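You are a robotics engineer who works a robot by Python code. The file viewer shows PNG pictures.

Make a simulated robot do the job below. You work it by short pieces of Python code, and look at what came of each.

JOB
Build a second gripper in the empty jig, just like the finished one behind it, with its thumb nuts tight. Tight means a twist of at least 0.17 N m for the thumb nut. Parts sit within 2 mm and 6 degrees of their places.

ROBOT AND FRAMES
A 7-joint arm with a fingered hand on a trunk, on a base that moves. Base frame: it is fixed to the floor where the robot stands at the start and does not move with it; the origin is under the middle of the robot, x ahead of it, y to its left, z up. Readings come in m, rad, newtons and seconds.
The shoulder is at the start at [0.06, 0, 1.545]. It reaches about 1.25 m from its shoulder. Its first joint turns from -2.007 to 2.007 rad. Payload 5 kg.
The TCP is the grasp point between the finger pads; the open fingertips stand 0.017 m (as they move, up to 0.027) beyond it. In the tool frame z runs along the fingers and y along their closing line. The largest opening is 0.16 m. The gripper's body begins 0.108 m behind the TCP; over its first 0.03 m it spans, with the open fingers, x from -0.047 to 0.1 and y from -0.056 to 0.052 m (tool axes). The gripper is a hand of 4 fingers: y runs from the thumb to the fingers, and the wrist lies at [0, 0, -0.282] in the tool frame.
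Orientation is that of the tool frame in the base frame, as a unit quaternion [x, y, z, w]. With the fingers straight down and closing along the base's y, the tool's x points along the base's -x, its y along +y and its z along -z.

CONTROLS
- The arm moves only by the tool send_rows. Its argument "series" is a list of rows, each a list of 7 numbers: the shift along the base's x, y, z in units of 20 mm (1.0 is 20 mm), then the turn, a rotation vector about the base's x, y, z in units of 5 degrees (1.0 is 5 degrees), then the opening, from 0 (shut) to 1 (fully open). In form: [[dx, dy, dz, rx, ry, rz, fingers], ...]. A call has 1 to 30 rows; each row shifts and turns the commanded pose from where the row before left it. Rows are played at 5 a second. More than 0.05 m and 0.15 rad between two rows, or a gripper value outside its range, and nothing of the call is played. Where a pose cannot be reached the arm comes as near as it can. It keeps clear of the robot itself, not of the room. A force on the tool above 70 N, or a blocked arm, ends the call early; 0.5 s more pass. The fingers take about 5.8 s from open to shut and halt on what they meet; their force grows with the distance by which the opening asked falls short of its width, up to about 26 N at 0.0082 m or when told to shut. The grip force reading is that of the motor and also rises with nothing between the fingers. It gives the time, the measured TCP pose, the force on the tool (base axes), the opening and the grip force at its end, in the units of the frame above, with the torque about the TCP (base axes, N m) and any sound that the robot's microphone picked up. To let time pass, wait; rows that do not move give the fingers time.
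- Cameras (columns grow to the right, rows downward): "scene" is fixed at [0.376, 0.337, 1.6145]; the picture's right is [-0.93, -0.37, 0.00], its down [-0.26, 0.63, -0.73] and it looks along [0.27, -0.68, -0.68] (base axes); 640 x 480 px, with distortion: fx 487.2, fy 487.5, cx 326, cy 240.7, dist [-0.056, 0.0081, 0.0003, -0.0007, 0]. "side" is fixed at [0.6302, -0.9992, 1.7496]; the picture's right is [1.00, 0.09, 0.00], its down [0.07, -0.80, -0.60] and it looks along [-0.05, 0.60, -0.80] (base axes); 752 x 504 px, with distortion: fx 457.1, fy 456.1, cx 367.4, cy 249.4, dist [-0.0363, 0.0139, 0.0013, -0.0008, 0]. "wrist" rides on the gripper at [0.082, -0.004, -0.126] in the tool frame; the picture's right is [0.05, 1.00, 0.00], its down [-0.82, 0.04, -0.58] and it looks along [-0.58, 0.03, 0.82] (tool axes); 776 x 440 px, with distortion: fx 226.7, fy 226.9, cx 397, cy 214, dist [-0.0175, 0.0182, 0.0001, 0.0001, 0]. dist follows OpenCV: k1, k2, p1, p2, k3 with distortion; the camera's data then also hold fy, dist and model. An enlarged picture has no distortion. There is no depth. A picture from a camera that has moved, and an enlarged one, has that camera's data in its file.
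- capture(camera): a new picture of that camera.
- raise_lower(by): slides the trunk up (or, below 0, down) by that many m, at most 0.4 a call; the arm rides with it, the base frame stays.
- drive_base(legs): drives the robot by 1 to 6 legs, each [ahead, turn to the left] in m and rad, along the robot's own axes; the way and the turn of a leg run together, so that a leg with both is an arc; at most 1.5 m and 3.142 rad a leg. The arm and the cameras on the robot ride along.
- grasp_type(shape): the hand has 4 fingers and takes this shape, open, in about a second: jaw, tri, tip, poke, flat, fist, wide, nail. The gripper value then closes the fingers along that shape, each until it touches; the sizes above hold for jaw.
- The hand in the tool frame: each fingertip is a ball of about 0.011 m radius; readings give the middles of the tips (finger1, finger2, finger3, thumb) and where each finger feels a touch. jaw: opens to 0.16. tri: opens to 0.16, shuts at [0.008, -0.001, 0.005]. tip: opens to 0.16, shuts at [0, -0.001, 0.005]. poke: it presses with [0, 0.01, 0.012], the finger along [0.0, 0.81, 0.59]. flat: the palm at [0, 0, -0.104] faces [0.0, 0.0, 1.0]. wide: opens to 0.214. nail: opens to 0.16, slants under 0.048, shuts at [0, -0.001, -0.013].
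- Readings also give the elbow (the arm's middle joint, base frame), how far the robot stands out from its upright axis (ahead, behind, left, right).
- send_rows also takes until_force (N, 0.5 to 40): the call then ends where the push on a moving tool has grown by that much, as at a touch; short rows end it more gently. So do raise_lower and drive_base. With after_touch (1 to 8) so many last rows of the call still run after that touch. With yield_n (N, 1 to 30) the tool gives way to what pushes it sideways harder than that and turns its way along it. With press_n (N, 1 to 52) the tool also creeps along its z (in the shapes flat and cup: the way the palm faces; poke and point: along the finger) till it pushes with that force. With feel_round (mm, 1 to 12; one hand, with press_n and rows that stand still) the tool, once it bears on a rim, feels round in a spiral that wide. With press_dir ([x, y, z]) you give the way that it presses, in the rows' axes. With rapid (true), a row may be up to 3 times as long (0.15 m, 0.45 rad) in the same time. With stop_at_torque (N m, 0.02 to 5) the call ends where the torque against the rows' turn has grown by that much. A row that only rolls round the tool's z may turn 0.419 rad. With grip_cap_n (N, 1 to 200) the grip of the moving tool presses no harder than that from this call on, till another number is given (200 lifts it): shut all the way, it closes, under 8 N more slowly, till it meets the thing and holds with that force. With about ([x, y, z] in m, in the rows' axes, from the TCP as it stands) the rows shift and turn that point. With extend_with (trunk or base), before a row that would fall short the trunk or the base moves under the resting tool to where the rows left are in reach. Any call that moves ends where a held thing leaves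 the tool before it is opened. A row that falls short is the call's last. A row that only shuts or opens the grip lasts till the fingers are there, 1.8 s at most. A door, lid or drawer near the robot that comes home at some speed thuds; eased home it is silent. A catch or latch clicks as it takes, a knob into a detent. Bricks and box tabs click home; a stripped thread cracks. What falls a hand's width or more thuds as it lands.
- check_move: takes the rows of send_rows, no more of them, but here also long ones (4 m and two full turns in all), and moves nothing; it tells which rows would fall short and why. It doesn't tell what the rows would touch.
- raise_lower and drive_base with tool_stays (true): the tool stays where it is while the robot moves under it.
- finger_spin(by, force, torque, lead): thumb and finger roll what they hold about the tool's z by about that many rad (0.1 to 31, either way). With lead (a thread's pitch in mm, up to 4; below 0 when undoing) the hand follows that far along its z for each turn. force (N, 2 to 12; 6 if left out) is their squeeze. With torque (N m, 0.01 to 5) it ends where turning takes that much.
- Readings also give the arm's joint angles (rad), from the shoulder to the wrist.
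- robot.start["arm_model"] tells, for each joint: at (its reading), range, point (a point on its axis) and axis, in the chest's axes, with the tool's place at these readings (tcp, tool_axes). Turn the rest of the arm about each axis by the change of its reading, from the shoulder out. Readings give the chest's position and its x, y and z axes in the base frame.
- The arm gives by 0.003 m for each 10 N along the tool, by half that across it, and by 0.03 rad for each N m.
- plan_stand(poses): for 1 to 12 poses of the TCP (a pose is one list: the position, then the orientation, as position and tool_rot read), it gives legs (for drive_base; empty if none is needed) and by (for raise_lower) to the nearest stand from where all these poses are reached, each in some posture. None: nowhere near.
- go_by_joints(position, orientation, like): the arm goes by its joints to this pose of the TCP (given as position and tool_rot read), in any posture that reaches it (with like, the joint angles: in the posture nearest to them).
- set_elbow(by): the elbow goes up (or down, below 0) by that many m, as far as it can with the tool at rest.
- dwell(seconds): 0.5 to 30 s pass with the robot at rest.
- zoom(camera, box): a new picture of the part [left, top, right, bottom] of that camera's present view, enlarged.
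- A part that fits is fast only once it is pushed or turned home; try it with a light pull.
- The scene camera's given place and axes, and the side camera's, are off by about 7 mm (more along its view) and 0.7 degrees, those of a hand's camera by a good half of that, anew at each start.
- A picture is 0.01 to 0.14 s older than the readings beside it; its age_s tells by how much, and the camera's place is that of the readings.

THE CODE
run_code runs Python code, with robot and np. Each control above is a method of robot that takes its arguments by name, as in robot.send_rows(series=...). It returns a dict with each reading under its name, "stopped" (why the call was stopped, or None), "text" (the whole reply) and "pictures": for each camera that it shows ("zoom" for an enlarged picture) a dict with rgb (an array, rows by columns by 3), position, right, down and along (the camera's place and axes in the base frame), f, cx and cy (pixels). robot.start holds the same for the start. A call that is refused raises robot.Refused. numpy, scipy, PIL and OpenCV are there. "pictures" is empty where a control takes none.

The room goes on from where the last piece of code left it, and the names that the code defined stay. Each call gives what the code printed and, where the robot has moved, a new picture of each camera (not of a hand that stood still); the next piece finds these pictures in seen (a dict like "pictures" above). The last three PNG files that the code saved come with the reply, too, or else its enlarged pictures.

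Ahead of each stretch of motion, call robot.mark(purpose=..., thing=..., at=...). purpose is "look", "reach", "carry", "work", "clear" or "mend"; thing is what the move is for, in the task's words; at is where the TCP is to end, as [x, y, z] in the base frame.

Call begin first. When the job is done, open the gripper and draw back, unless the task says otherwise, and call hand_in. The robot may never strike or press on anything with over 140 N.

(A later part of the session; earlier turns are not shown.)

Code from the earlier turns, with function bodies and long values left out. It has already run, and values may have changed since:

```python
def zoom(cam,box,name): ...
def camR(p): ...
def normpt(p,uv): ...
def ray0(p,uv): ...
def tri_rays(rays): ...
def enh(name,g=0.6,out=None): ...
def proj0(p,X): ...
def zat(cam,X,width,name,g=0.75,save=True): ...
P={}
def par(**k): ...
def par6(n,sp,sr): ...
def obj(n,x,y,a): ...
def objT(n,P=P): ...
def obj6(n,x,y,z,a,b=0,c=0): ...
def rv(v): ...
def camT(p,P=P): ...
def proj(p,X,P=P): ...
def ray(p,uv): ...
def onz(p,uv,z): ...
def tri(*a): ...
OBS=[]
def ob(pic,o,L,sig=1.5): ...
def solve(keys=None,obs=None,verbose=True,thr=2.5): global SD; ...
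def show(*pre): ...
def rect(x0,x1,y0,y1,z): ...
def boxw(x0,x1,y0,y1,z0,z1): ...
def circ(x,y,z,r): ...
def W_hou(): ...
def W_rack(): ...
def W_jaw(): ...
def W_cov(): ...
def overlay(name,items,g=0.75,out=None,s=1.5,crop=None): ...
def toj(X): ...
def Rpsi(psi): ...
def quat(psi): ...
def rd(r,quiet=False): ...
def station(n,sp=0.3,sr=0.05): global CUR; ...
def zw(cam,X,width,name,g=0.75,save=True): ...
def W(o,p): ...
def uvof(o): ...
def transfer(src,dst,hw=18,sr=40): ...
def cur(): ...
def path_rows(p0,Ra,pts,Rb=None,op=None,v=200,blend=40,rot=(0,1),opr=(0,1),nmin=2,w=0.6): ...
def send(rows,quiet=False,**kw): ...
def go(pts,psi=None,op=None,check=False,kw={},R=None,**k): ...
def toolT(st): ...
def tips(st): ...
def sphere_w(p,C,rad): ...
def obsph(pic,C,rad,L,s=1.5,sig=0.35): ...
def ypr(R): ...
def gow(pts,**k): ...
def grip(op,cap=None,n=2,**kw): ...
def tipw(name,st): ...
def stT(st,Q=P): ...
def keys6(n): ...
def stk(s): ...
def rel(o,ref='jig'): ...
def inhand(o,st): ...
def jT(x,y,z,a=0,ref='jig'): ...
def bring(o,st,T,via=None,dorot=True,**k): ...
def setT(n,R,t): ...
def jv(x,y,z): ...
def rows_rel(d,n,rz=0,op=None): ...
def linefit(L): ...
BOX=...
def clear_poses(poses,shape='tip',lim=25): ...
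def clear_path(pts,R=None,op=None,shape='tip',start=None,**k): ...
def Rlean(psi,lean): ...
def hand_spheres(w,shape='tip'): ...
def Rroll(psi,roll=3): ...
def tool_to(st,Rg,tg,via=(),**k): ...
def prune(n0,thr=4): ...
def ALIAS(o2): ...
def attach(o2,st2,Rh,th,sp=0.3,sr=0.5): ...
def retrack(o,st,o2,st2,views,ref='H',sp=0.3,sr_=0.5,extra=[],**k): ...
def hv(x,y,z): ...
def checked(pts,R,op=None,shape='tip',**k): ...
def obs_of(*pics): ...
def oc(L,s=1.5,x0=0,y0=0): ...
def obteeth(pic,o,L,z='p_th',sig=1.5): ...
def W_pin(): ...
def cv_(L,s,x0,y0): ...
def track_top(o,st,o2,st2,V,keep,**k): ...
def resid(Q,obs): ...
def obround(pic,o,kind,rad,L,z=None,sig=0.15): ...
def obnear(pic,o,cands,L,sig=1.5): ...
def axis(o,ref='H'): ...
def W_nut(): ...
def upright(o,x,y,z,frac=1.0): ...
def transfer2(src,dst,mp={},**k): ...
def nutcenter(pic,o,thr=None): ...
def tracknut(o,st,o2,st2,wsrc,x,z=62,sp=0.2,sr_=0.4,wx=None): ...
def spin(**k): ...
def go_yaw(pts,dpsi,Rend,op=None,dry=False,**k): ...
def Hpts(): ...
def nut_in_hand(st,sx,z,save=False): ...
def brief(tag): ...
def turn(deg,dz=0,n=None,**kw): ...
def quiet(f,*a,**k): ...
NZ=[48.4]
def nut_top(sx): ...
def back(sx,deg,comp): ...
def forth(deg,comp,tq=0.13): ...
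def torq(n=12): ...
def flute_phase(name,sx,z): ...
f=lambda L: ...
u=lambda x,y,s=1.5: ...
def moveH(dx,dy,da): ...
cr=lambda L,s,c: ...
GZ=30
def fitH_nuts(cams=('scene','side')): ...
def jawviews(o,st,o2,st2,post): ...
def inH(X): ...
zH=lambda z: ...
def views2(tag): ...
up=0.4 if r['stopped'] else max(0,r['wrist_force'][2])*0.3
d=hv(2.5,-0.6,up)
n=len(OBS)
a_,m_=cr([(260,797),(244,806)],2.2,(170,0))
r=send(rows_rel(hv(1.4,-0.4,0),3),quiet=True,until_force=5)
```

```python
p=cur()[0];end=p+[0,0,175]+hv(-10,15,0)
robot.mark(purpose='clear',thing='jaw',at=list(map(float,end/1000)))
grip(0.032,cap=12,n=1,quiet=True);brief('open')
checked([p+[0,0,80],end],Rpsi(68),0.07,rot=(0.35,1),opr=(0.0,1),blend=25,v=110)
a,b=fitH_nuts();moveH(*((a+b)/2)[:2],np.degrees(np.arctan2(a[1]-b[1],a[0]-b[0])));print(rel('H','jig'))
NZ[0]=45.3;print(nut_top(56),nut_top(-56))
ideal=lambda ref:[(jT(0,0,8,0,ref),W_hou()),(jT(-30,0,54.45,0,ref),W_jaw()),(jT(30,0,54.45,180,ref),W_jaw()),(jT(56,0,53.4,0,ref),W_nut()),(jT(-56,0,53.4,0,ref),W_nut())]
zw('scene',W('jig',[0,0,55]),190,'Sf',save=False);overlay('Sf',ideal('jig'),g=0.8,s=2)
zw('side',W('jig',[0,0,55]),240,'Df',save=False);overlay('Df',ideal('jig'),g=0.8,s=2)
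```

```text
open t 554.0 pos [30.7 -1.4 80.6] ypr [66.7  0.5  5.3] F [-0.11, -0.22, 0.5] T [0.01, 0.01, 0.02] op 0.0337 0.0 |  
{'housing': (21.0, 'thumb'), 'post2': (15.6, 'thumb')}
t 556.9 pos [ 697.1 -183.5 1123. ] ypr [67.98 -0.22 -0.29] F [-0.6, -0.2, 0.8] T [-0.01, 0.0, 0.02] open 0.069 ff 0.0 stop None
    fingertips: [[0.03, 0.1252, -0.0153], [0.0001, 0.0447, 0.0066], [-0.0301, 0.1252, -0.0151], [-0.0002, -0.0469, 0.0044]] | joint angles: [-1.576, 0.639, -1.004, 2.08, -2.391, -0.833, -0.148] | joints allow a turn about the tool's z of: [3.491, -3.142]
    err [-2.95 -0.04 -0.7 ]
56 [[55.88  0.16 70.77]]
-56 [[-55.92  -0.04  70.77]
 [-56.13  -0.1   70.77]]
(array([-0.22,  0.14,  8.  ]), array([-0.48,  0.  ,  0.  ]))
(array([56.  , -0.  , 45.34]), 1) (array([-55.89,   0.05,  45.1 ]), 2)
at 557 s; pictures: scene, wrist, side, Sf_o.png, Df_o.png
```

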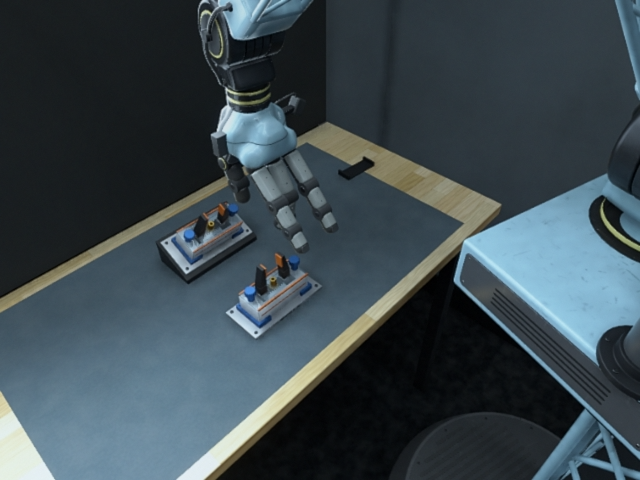

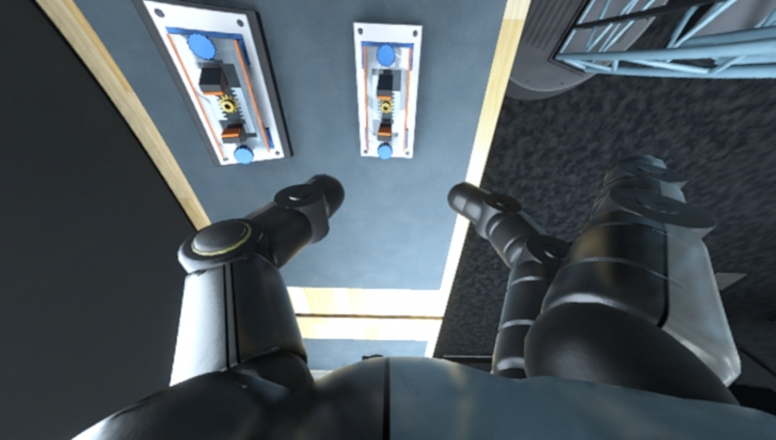

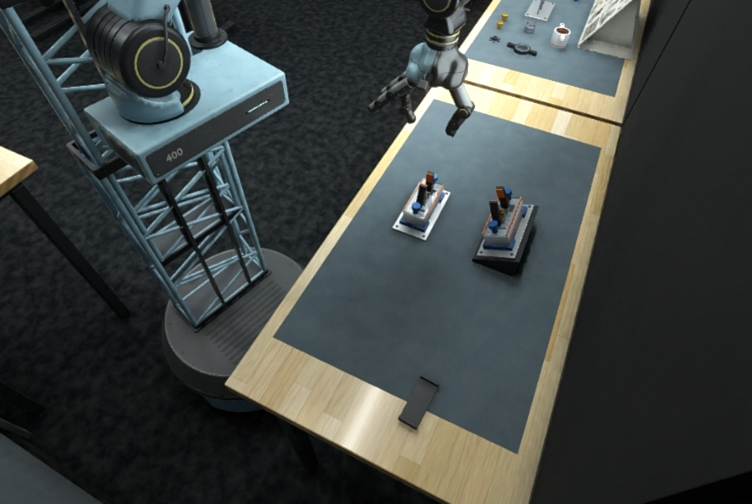

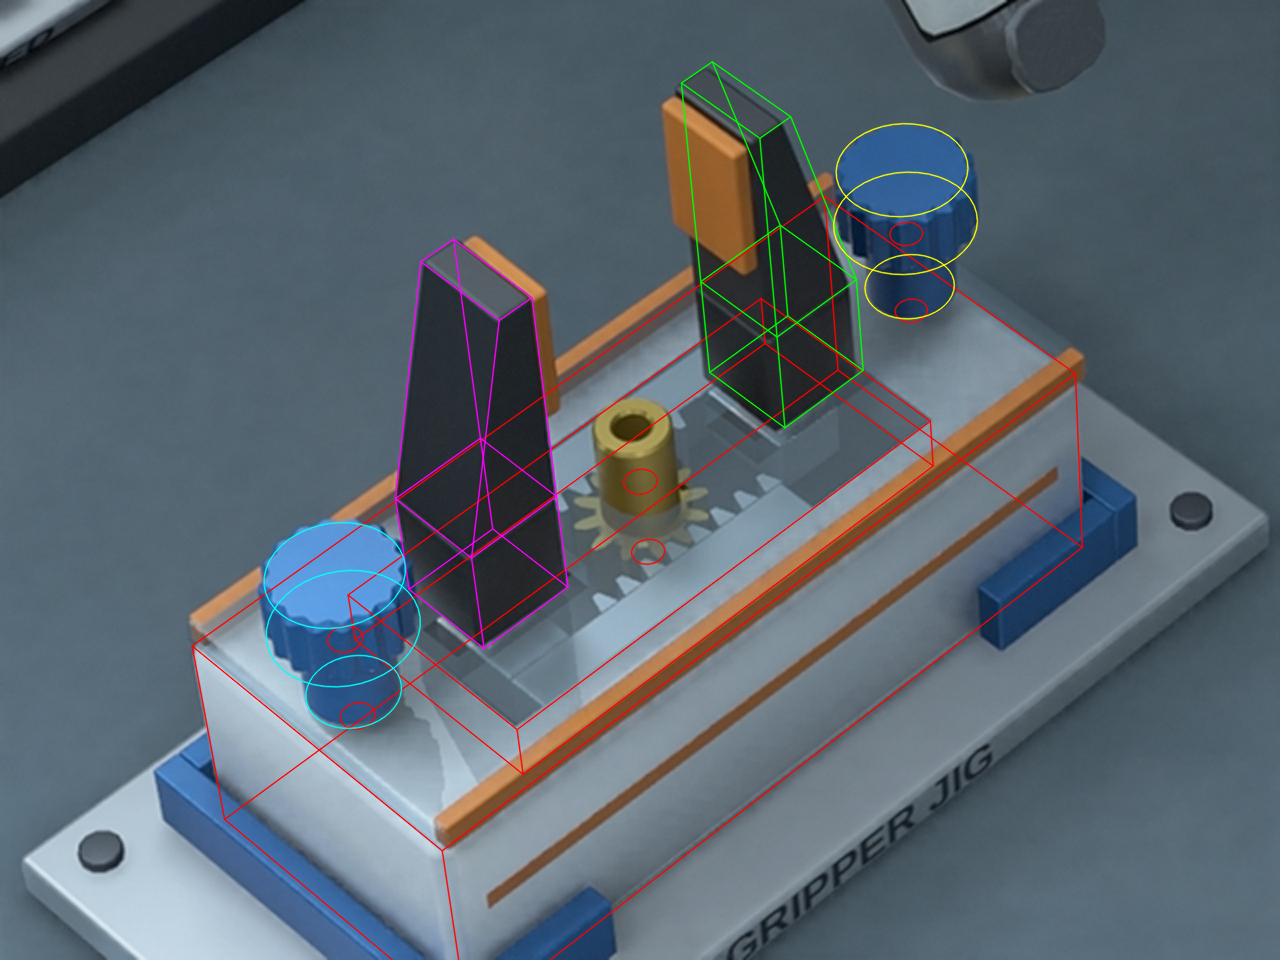

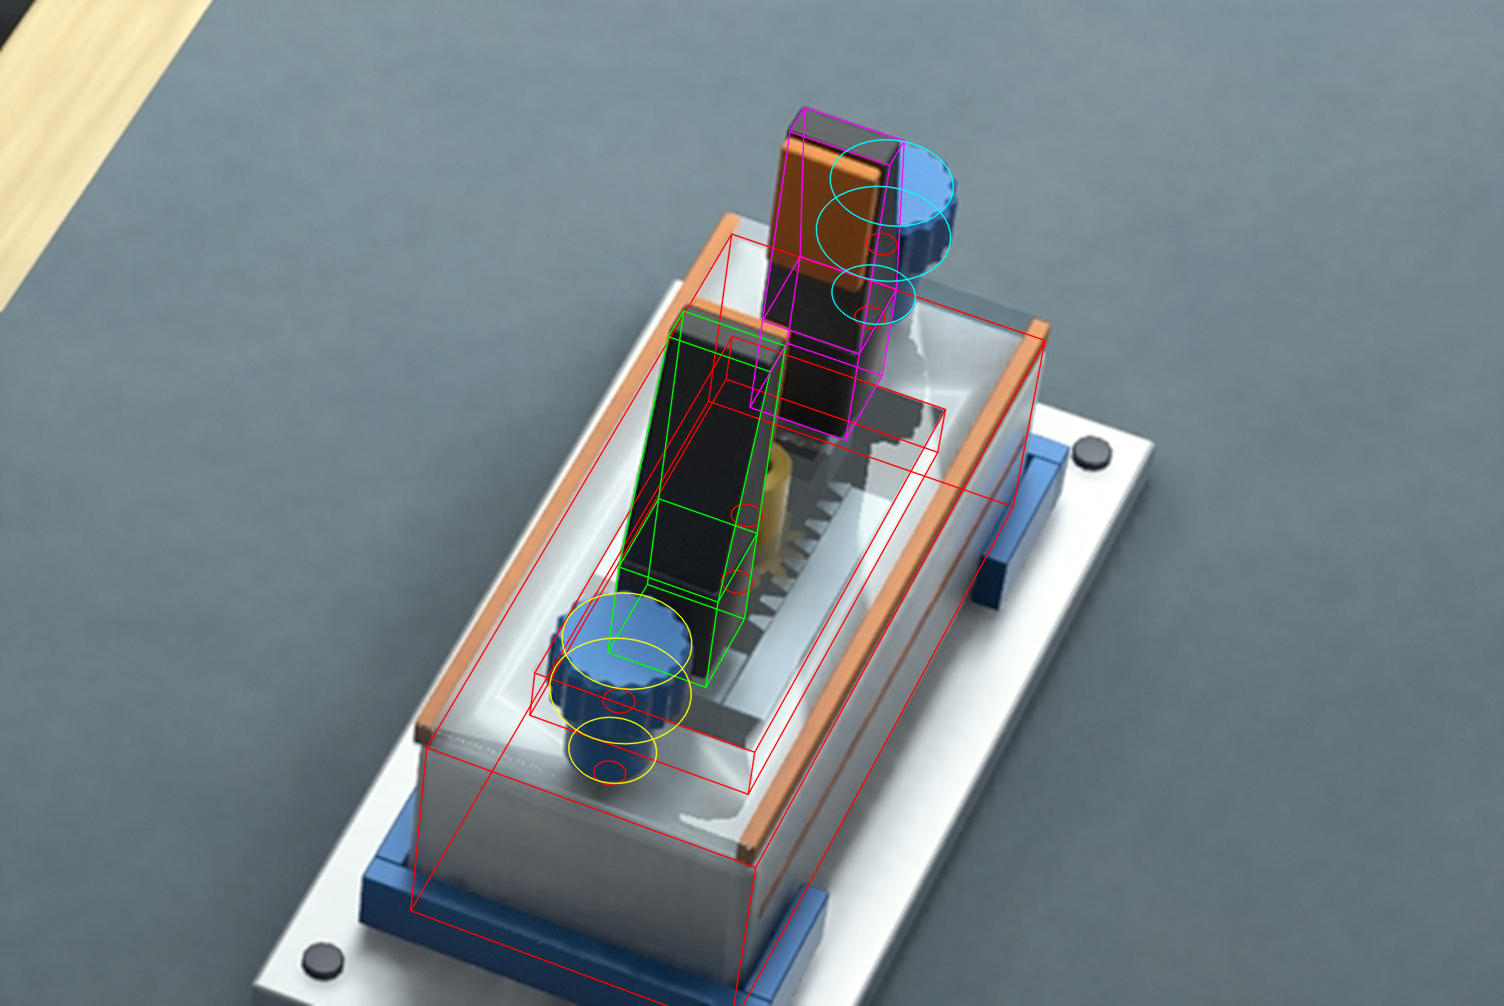

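```python
setT('J1',*jT(-30,0,46.5,0,'H'));setT('R1',*jT(-30,0,30,0,'H'));setT('R2',*jT(30,0,30,180,'H'));setT('J2',*jT(30,0,46.5,180,'H'))
zw('scene',W('H',[-25,0,68]),95,'Sg',save=False);overlay('Sg',[('J1',W_jaw()),('R1',W_rack())],g=0.7,s=2)
zw('side',W('H',[-20,0,68]),110,'Dg',save=False);overlay('Dg',[('J1',W_jaw()),('R1',W_rack())],g=0.7,s=2)
station('s170',1.2,0.15)
zw('wrist',W('H',[0,0,40]),250,'Wg',save=False);overlay('Wg',[],g=1.0,s=2.4,crop=(230,0,550,440))
```

```text
at 557 s; pictures: Sg_o.png, Dg_o.png, Wg_o.png
```

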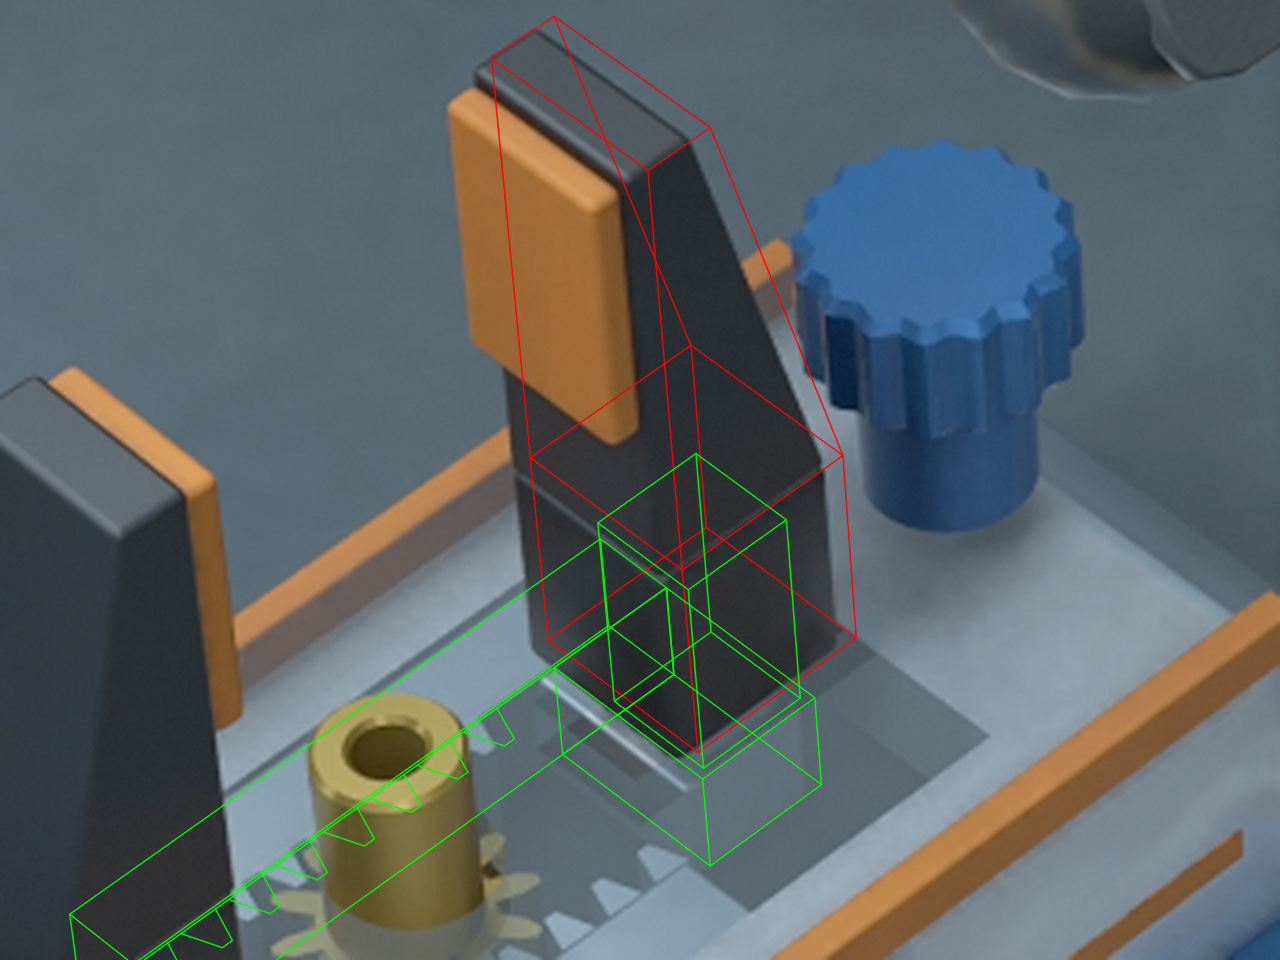

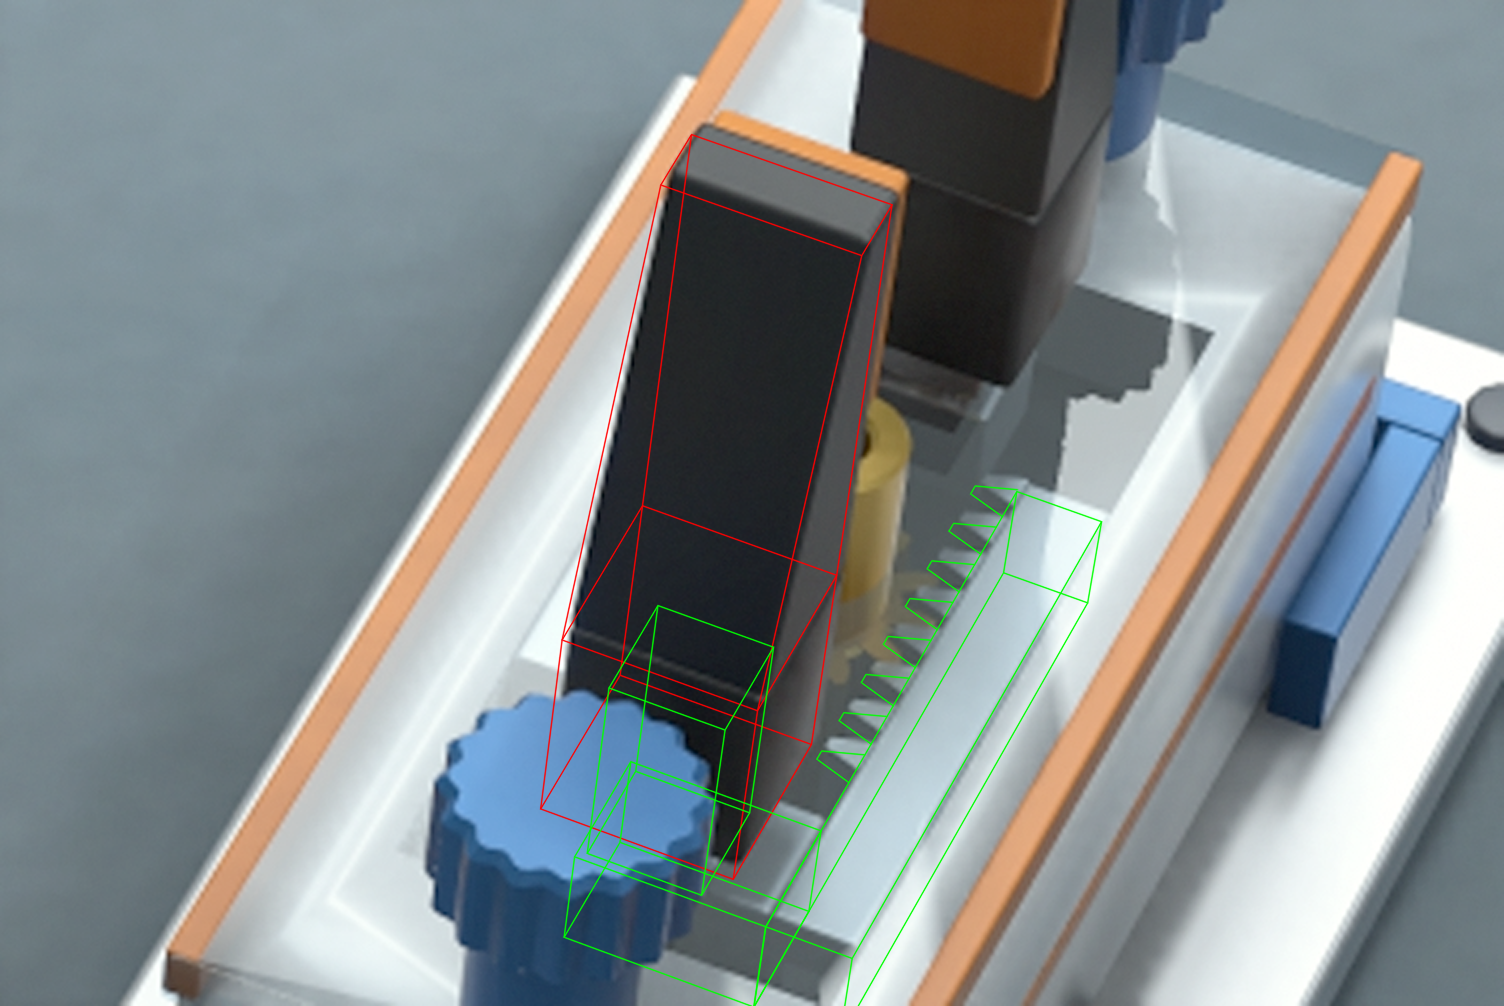

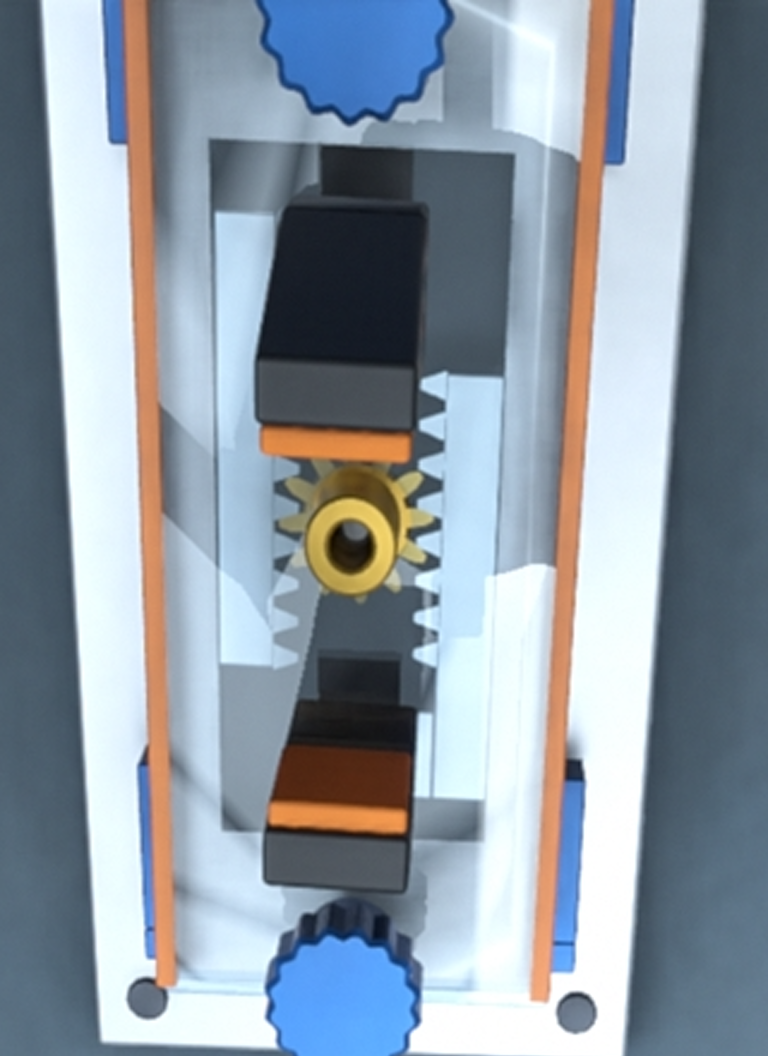

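```python
n=len(OBS)
ob('Sg','J1',list(zip(['j_a,-j_b,j_zt','j_a,j_b,j_zt','j_a-j_tt,-j_b,j_zt','j_a-j_tt,j_b,j_zt','j_a,-j_b,0','j_a,j_b,0','-j_a,j_b,0','-j_a,j_b,j_zb'],[u(x,y,2) for x,y in[(473,70),(628,181),(535,28),(691,139),(531,649),(680,761),(836,647),(823,465)]])),1.0)
ob('Dg','J1',list(zip(['j_a,j_b,j_zt','j_a,-j_b,j_zt','j_a-j_tt,j_b,j_zt','j_a-j_tt,-j_b,j_zt','-j_a,-j_b,0'],[u(x,y,2) for x,y in[(701,121),(900,192),(671,171),(870,242),(741,864)]])),1.0)
solve(keys6('J1'),OBS[n:]);print(rel('J1','H'),rel('J1','jig'))
for nm,act,mod,z in [('Dg',(856,944),(852,958),39.7),('Dg',(1022,477),(1017,492),39.7),('Sg',(538,678),(555,668),39.7),('Sg',(686,790),(703,778),39.7)]:
    print('R1',(inH(onz(nm,u(*act,2),zH(z)))-inH(onz(nm,u(*mod,2),zH(z)))+[-30,0,0]).round(2))
```

```text
rms 0.5206999737719288
(array([-28.38,  -0.19,  46.5 ]), array([-0.12,  0.08, -0.09])) (array([-28.6 ,   0.18,  54.5 ]), array([-0.6 ,  0.08, -0.09]))
R1 [-28.47   0.29   0.  ]
R1 [-28.24   0.27   0.  ]
R1 [-28.4   -0.17   0.  ]
R1 [-28.28  -0.03   0.  ]
at 557 s; pictures: none, as the robot has not moved
```

```python
Rg=Rroll(P['J1_a'],3.5);tg=W('J1',[0.7,0,GZ])-Rg@np.array([0,-0.3,5.2])
robot.mark(purpose='mend',thing='rack and jaw',at=list(map(float,(tg+hv(-1.7,0,0))/1000)))
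BOX['J2']=('J2',(-9,11,-9,9,0,62))
checked([tg+[0,0,75],tg],Rg,0.032,rot=(0,0.55),opr=(0,0.7),blend=25,v=100,kw=dict(quiet=True))
station('s171',1.2,0.15);brief('round')
zw('wrist',W('J1',[0,0,35]),190,'Wb',save=False);zw('side',W('J1',[0,0,35]),130,'Db',save=False);zw('scene',W('J1',[0,0,35]),130,'Sb',save=False)
print((W('J1',[0.7,0,GZ])-stT('s171')[1])@stT('s171')[0])
for k in('Wb','Db','Sb'): overlay(k,[('J1',W_jaw()),tipw(k,'s171')],g=0.55,s=1.5)
```

```text
{'housing': (22.9, 'thumb'), 'post1': (15.7, 'thumb'), 'J1': (6.7, 'thumb')}
    err [ 1.84 -0.76 -0.27]
round t 559.8 pos [-27.7  -2.2  81.4] ypr [67.9  0.3  3.4] F [0.2, 0.3, -0.4] T [0.02, 0.0, 0.03] op 0.0329 0.1 |  
[-0.2156  1.7909  5.5778]
at 560 s; pictures: scene, wrist, side, Wb_o.png, Db_o.png, Sb_o.png
```

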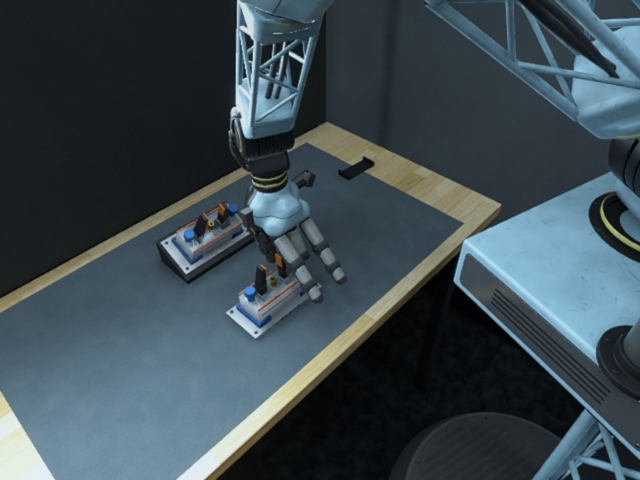

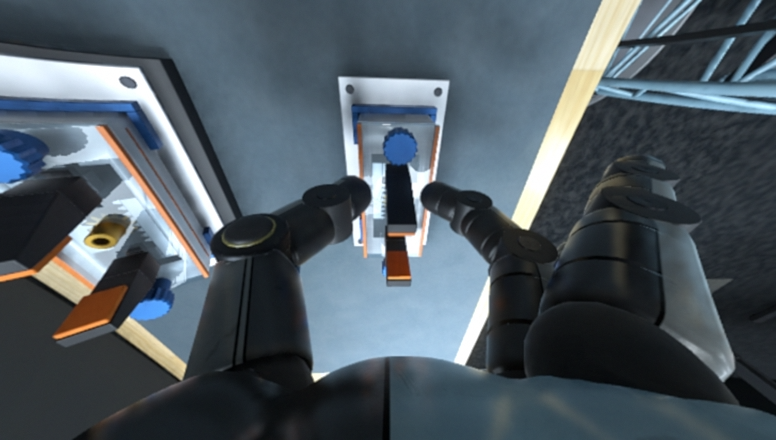

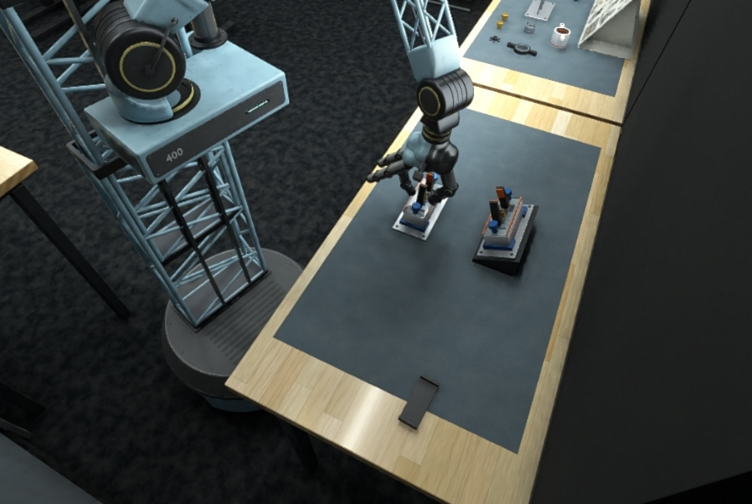

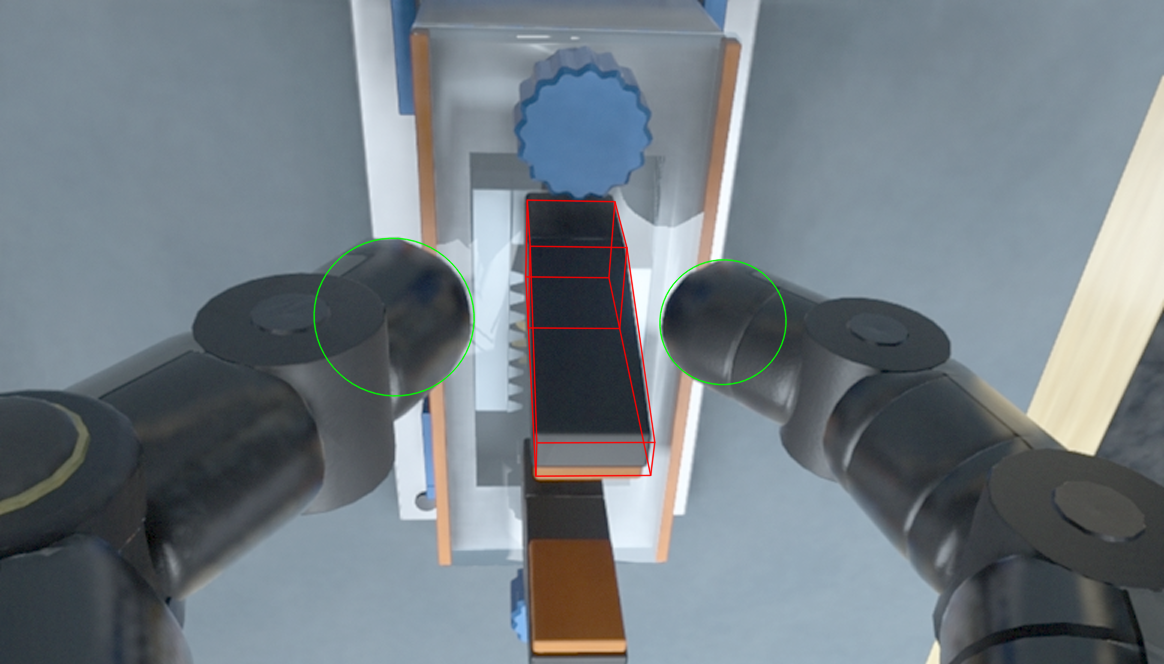

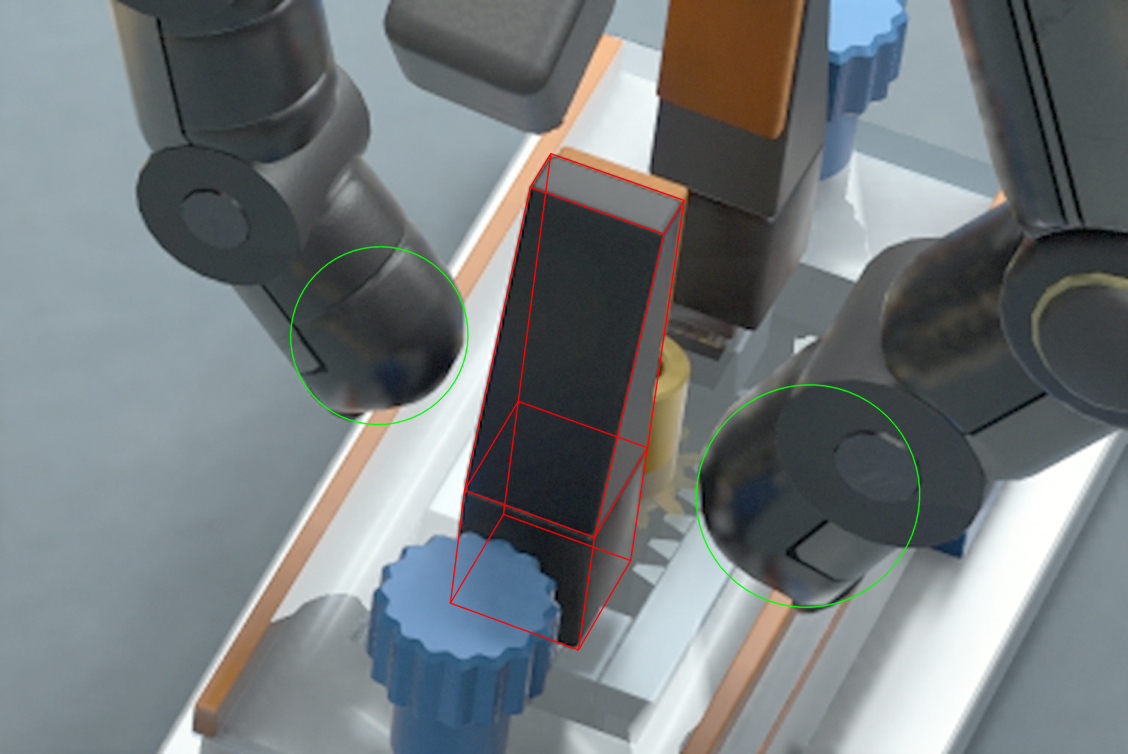

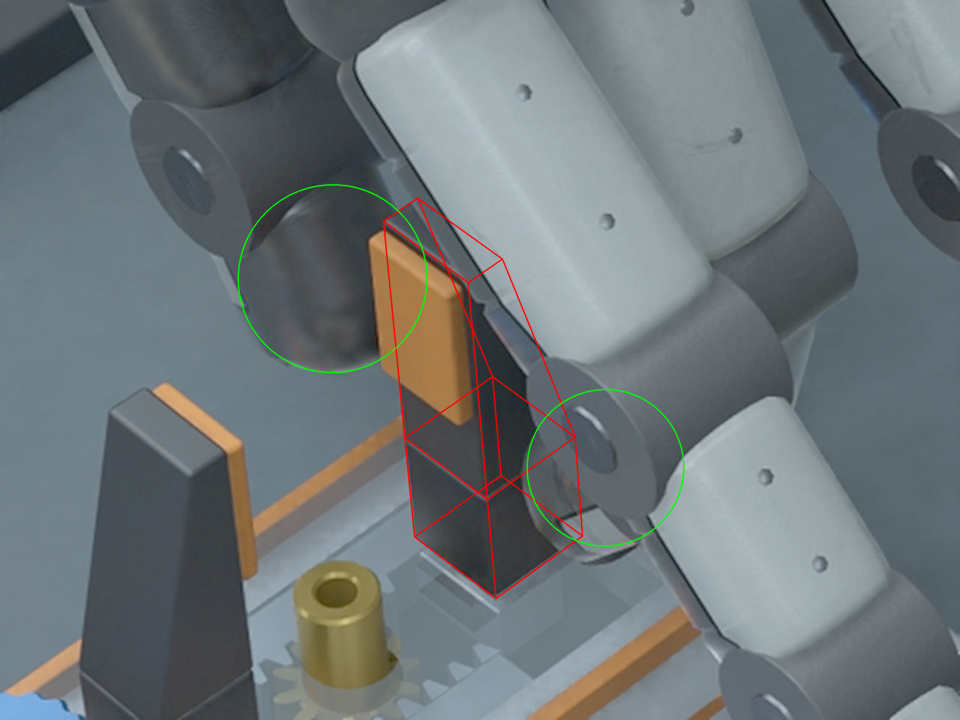

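```python
d=cur()[1]@np.array([1.1,1.7,0]);d[2]=0
send([[*map(float,d/40),0,0,0,0.028/0.16],[*map(float,d/40),0,0,0,0.024/0.16],[0,0,0,0,0,0,0.008/0.16]],quiet=True,grip_cap_n=9);brief('grip')
r=send(rows_rel(hv(-1.8,0,0),4),quiet=True,until_force=5);brief('slid')
setT('J1',*jT(-30,0,46.5,0,'H'))
def look1():
    zw('scene',W('H',[-25,0,68]),95,'Sg',save=False);overlay('Sg',[('J1',W_jaw()),('R1',W_rack()),('J2',W_jaw()),('H',W_hou())],g=0.7,s=2)
    zw('side',W('H',[-20,0,68]),110,'Dg',save=False);overlay('Dg',[('J1',W_jaw()),('R1',W_rack()),('J2',W_jaw()),('H',W_hou())],g=0.7,s=2)
look1()
```

```text
grip t 561.9 pos [-28.8  -0.8  82.3] ypr [67.9  0.3  3.5] F [0.0, 0.2, 0.8] T [0.04, -0.02, -0.01] op 0.0152 8.4 |  
slid t 563.0 pos [-30.1  -0.8  81.8] ypr [67.9  0.3  3.5] F [-0.1, 0.0, 0.4] T [0.02, 0.02, 0.0] op 0.015 8.3 |
at 563 s; pictures: scene, wrist, side, Sg_o.png, Dg_o.png
```

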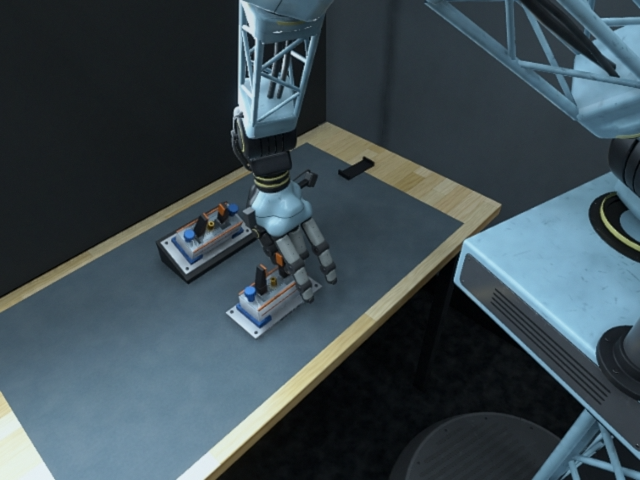

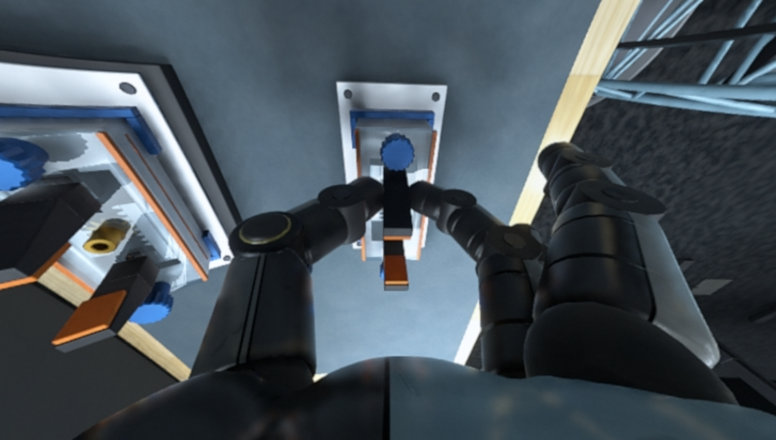

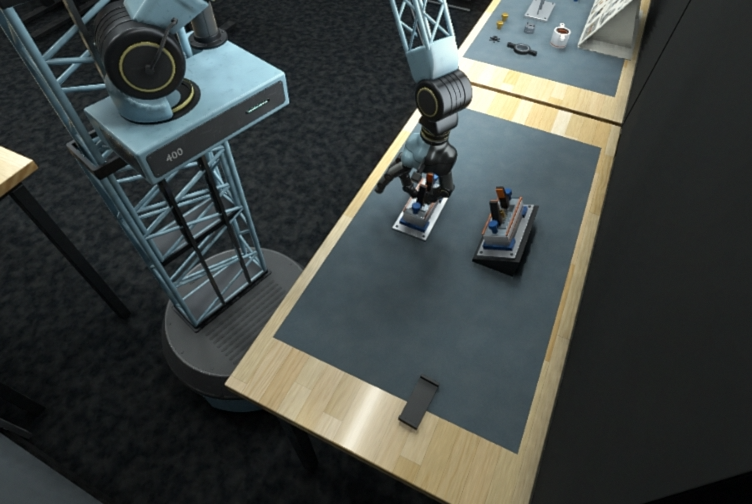

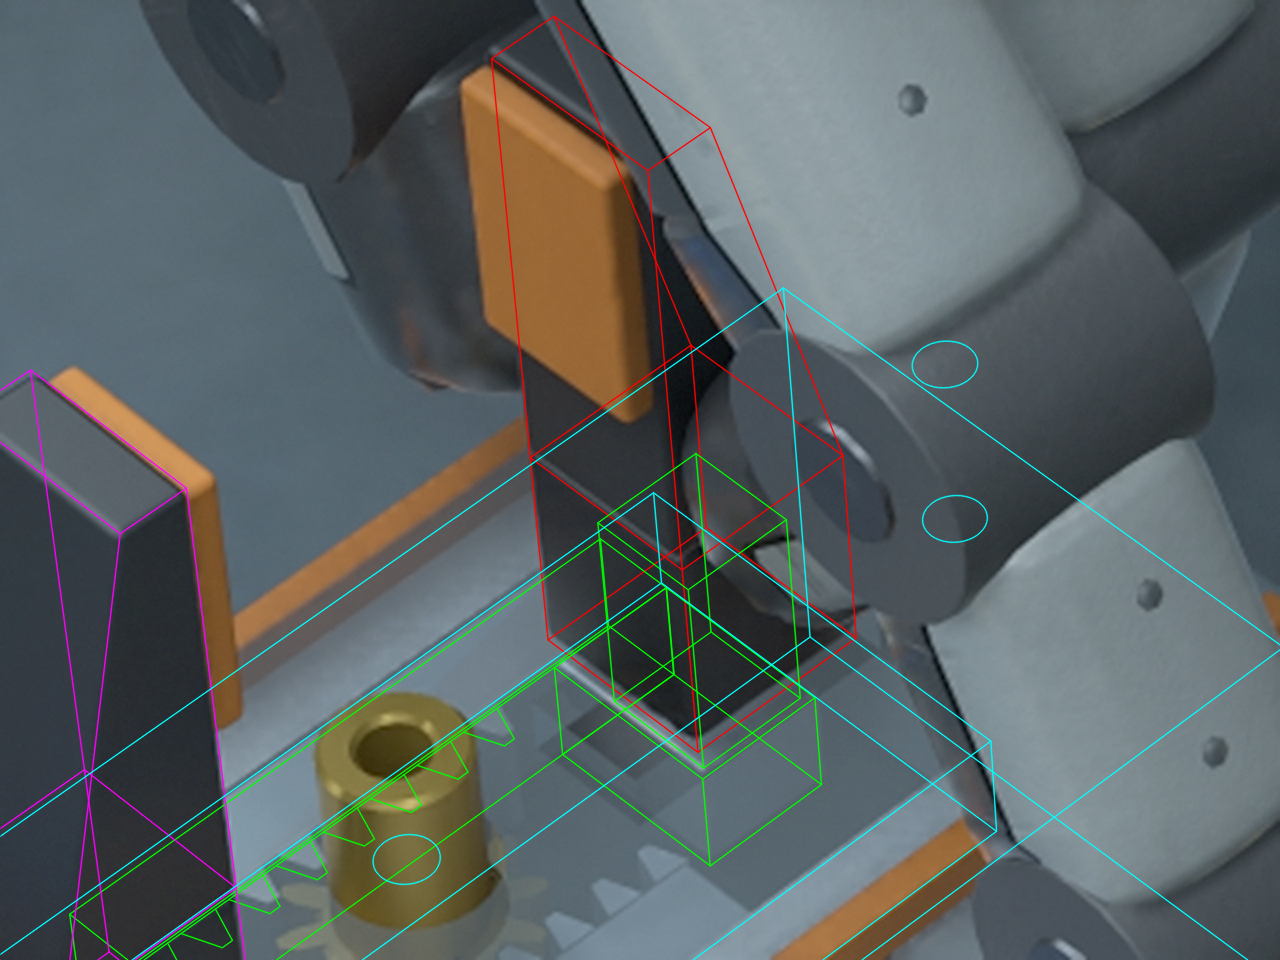

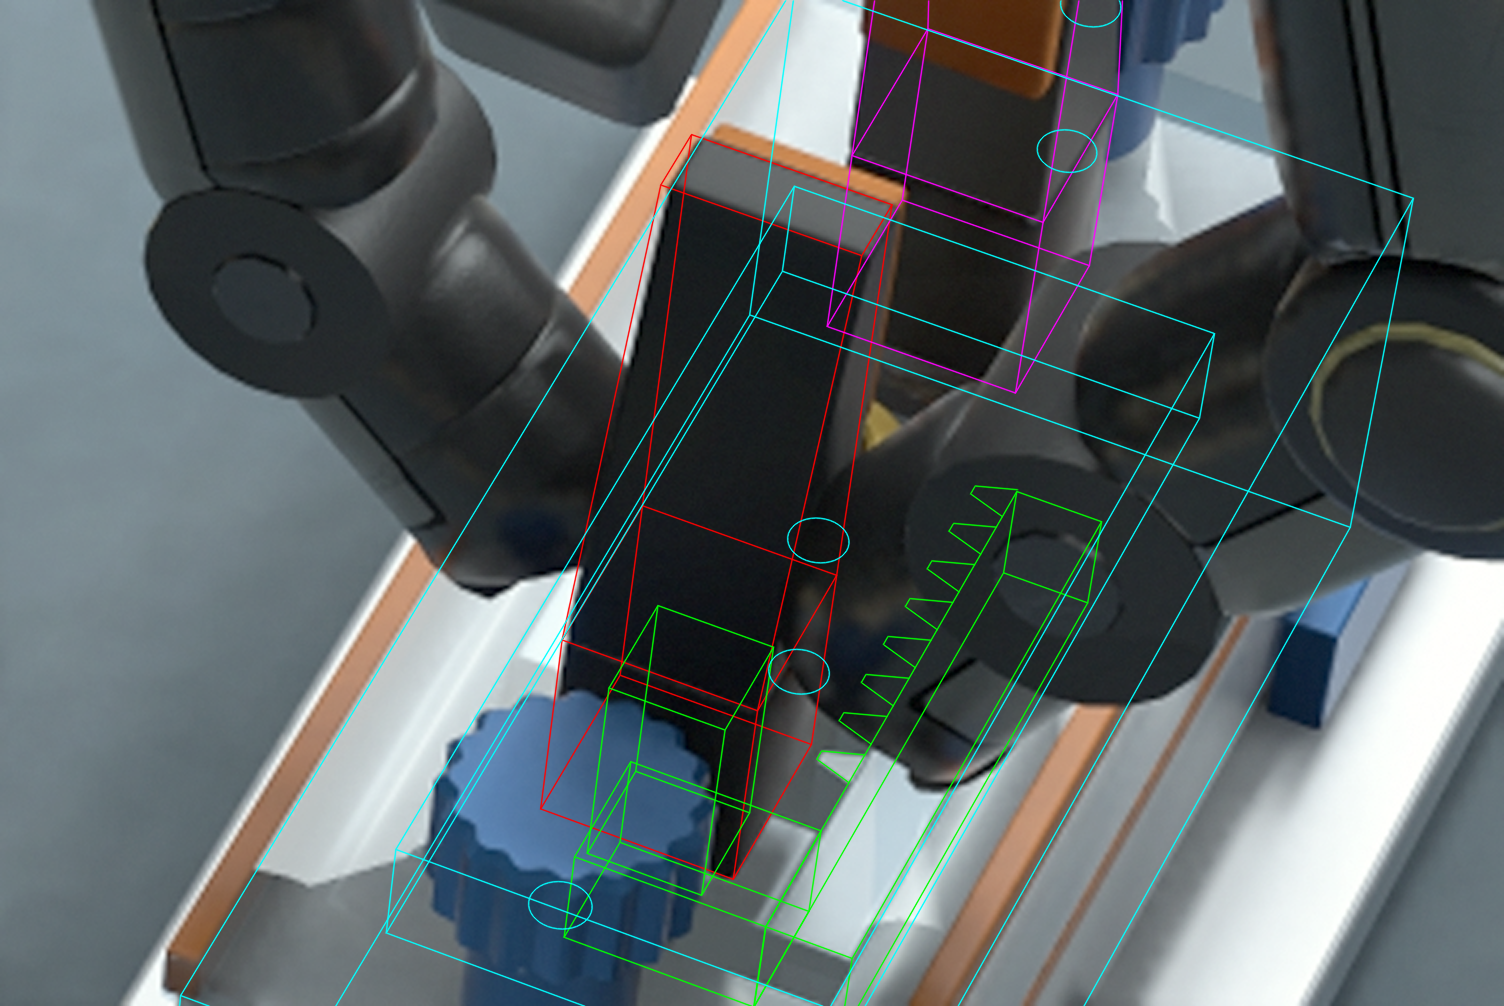

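```python
p=cur()[0];end=p+[0,0,180]
robot.mark(purpose='clear',thing='jaw',at=list(map(float,end/1000)))
grip(0.032,cap=12,n=1,quiet=True);brief('open')
checked([p+[0,0,80],end],Rpsi(68),0.08,rot=(0.35,1),opr=(0.0,1),blend=25,v=110,kw=dict(quiet=True));brief('clear')
a,b=fitH_nuts()
if a is not None and b is not None: moveH(*((a+b)/2)[:2],np.degrees(np.arctan2(a[1]-b[1],a[0]-b[0])))
print(rel('H','jig'))
ideal=lambda ref:[(jT(0,0,8,0,ref),W_hou()),(jT(-30,0,54.45,0,ref),W_jaw()),(jT(30,0,54.45,180,ref),W_jaw()),(jT(-30,0,38,0,ref),W_rack()),(jT(30,0,38,180,ref),W_rack()),(jT(0,0,38,0,ref),W_pin())]
zw('scene',W('jig',[0,0,65]),150,'Sf',save=False);overlay('Sf',ideal('jig'),g=0.8,s=2)
zw('side',W('jig',[0,0,68]),180,'Df',save=False);overlay('Df',ideal('jig'),g=0.8,s=2)
station('s172',1.2,0.15)
zw('wrist',W('jig',[0,-90,60]),420,'Wf',1.0)
```

```text
open t 564.8 pos [-31.1  -0.6  82.3] ypr [67.9  0.3  3.5] F [-0.11, -0.06, -0.3] T [-0.02, -0.03, 0.0] op 0.0313 0.1 |  
{'housing': (23.6, 'thumb'), 'post1': (16.4, 'thumb'), 'J1': (6.7, 'finger')}
    err [ 0.7  0.6 -0.7]
clear t 567.7 pos [-29.2  -1.2 261.1] ypr [68.1  0.1  0.3] F [-0.6, 1.6, 0.4] T [0.0, 0.02, 0.01] op 0.0788 0.0 |  
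56 [[55.96 -0.   70.77]]
-56 [[-55.85   0.24  70.77]
 [-56.1   -0.02  70.77]]
(array([-0.23,  0.19,  8.  ]), array([-0.54,  0.  ,  0.  ]))
at 568 s; pictures: scene, wrist, side, Sf_o.png, Df_o.png, Wf.png
```

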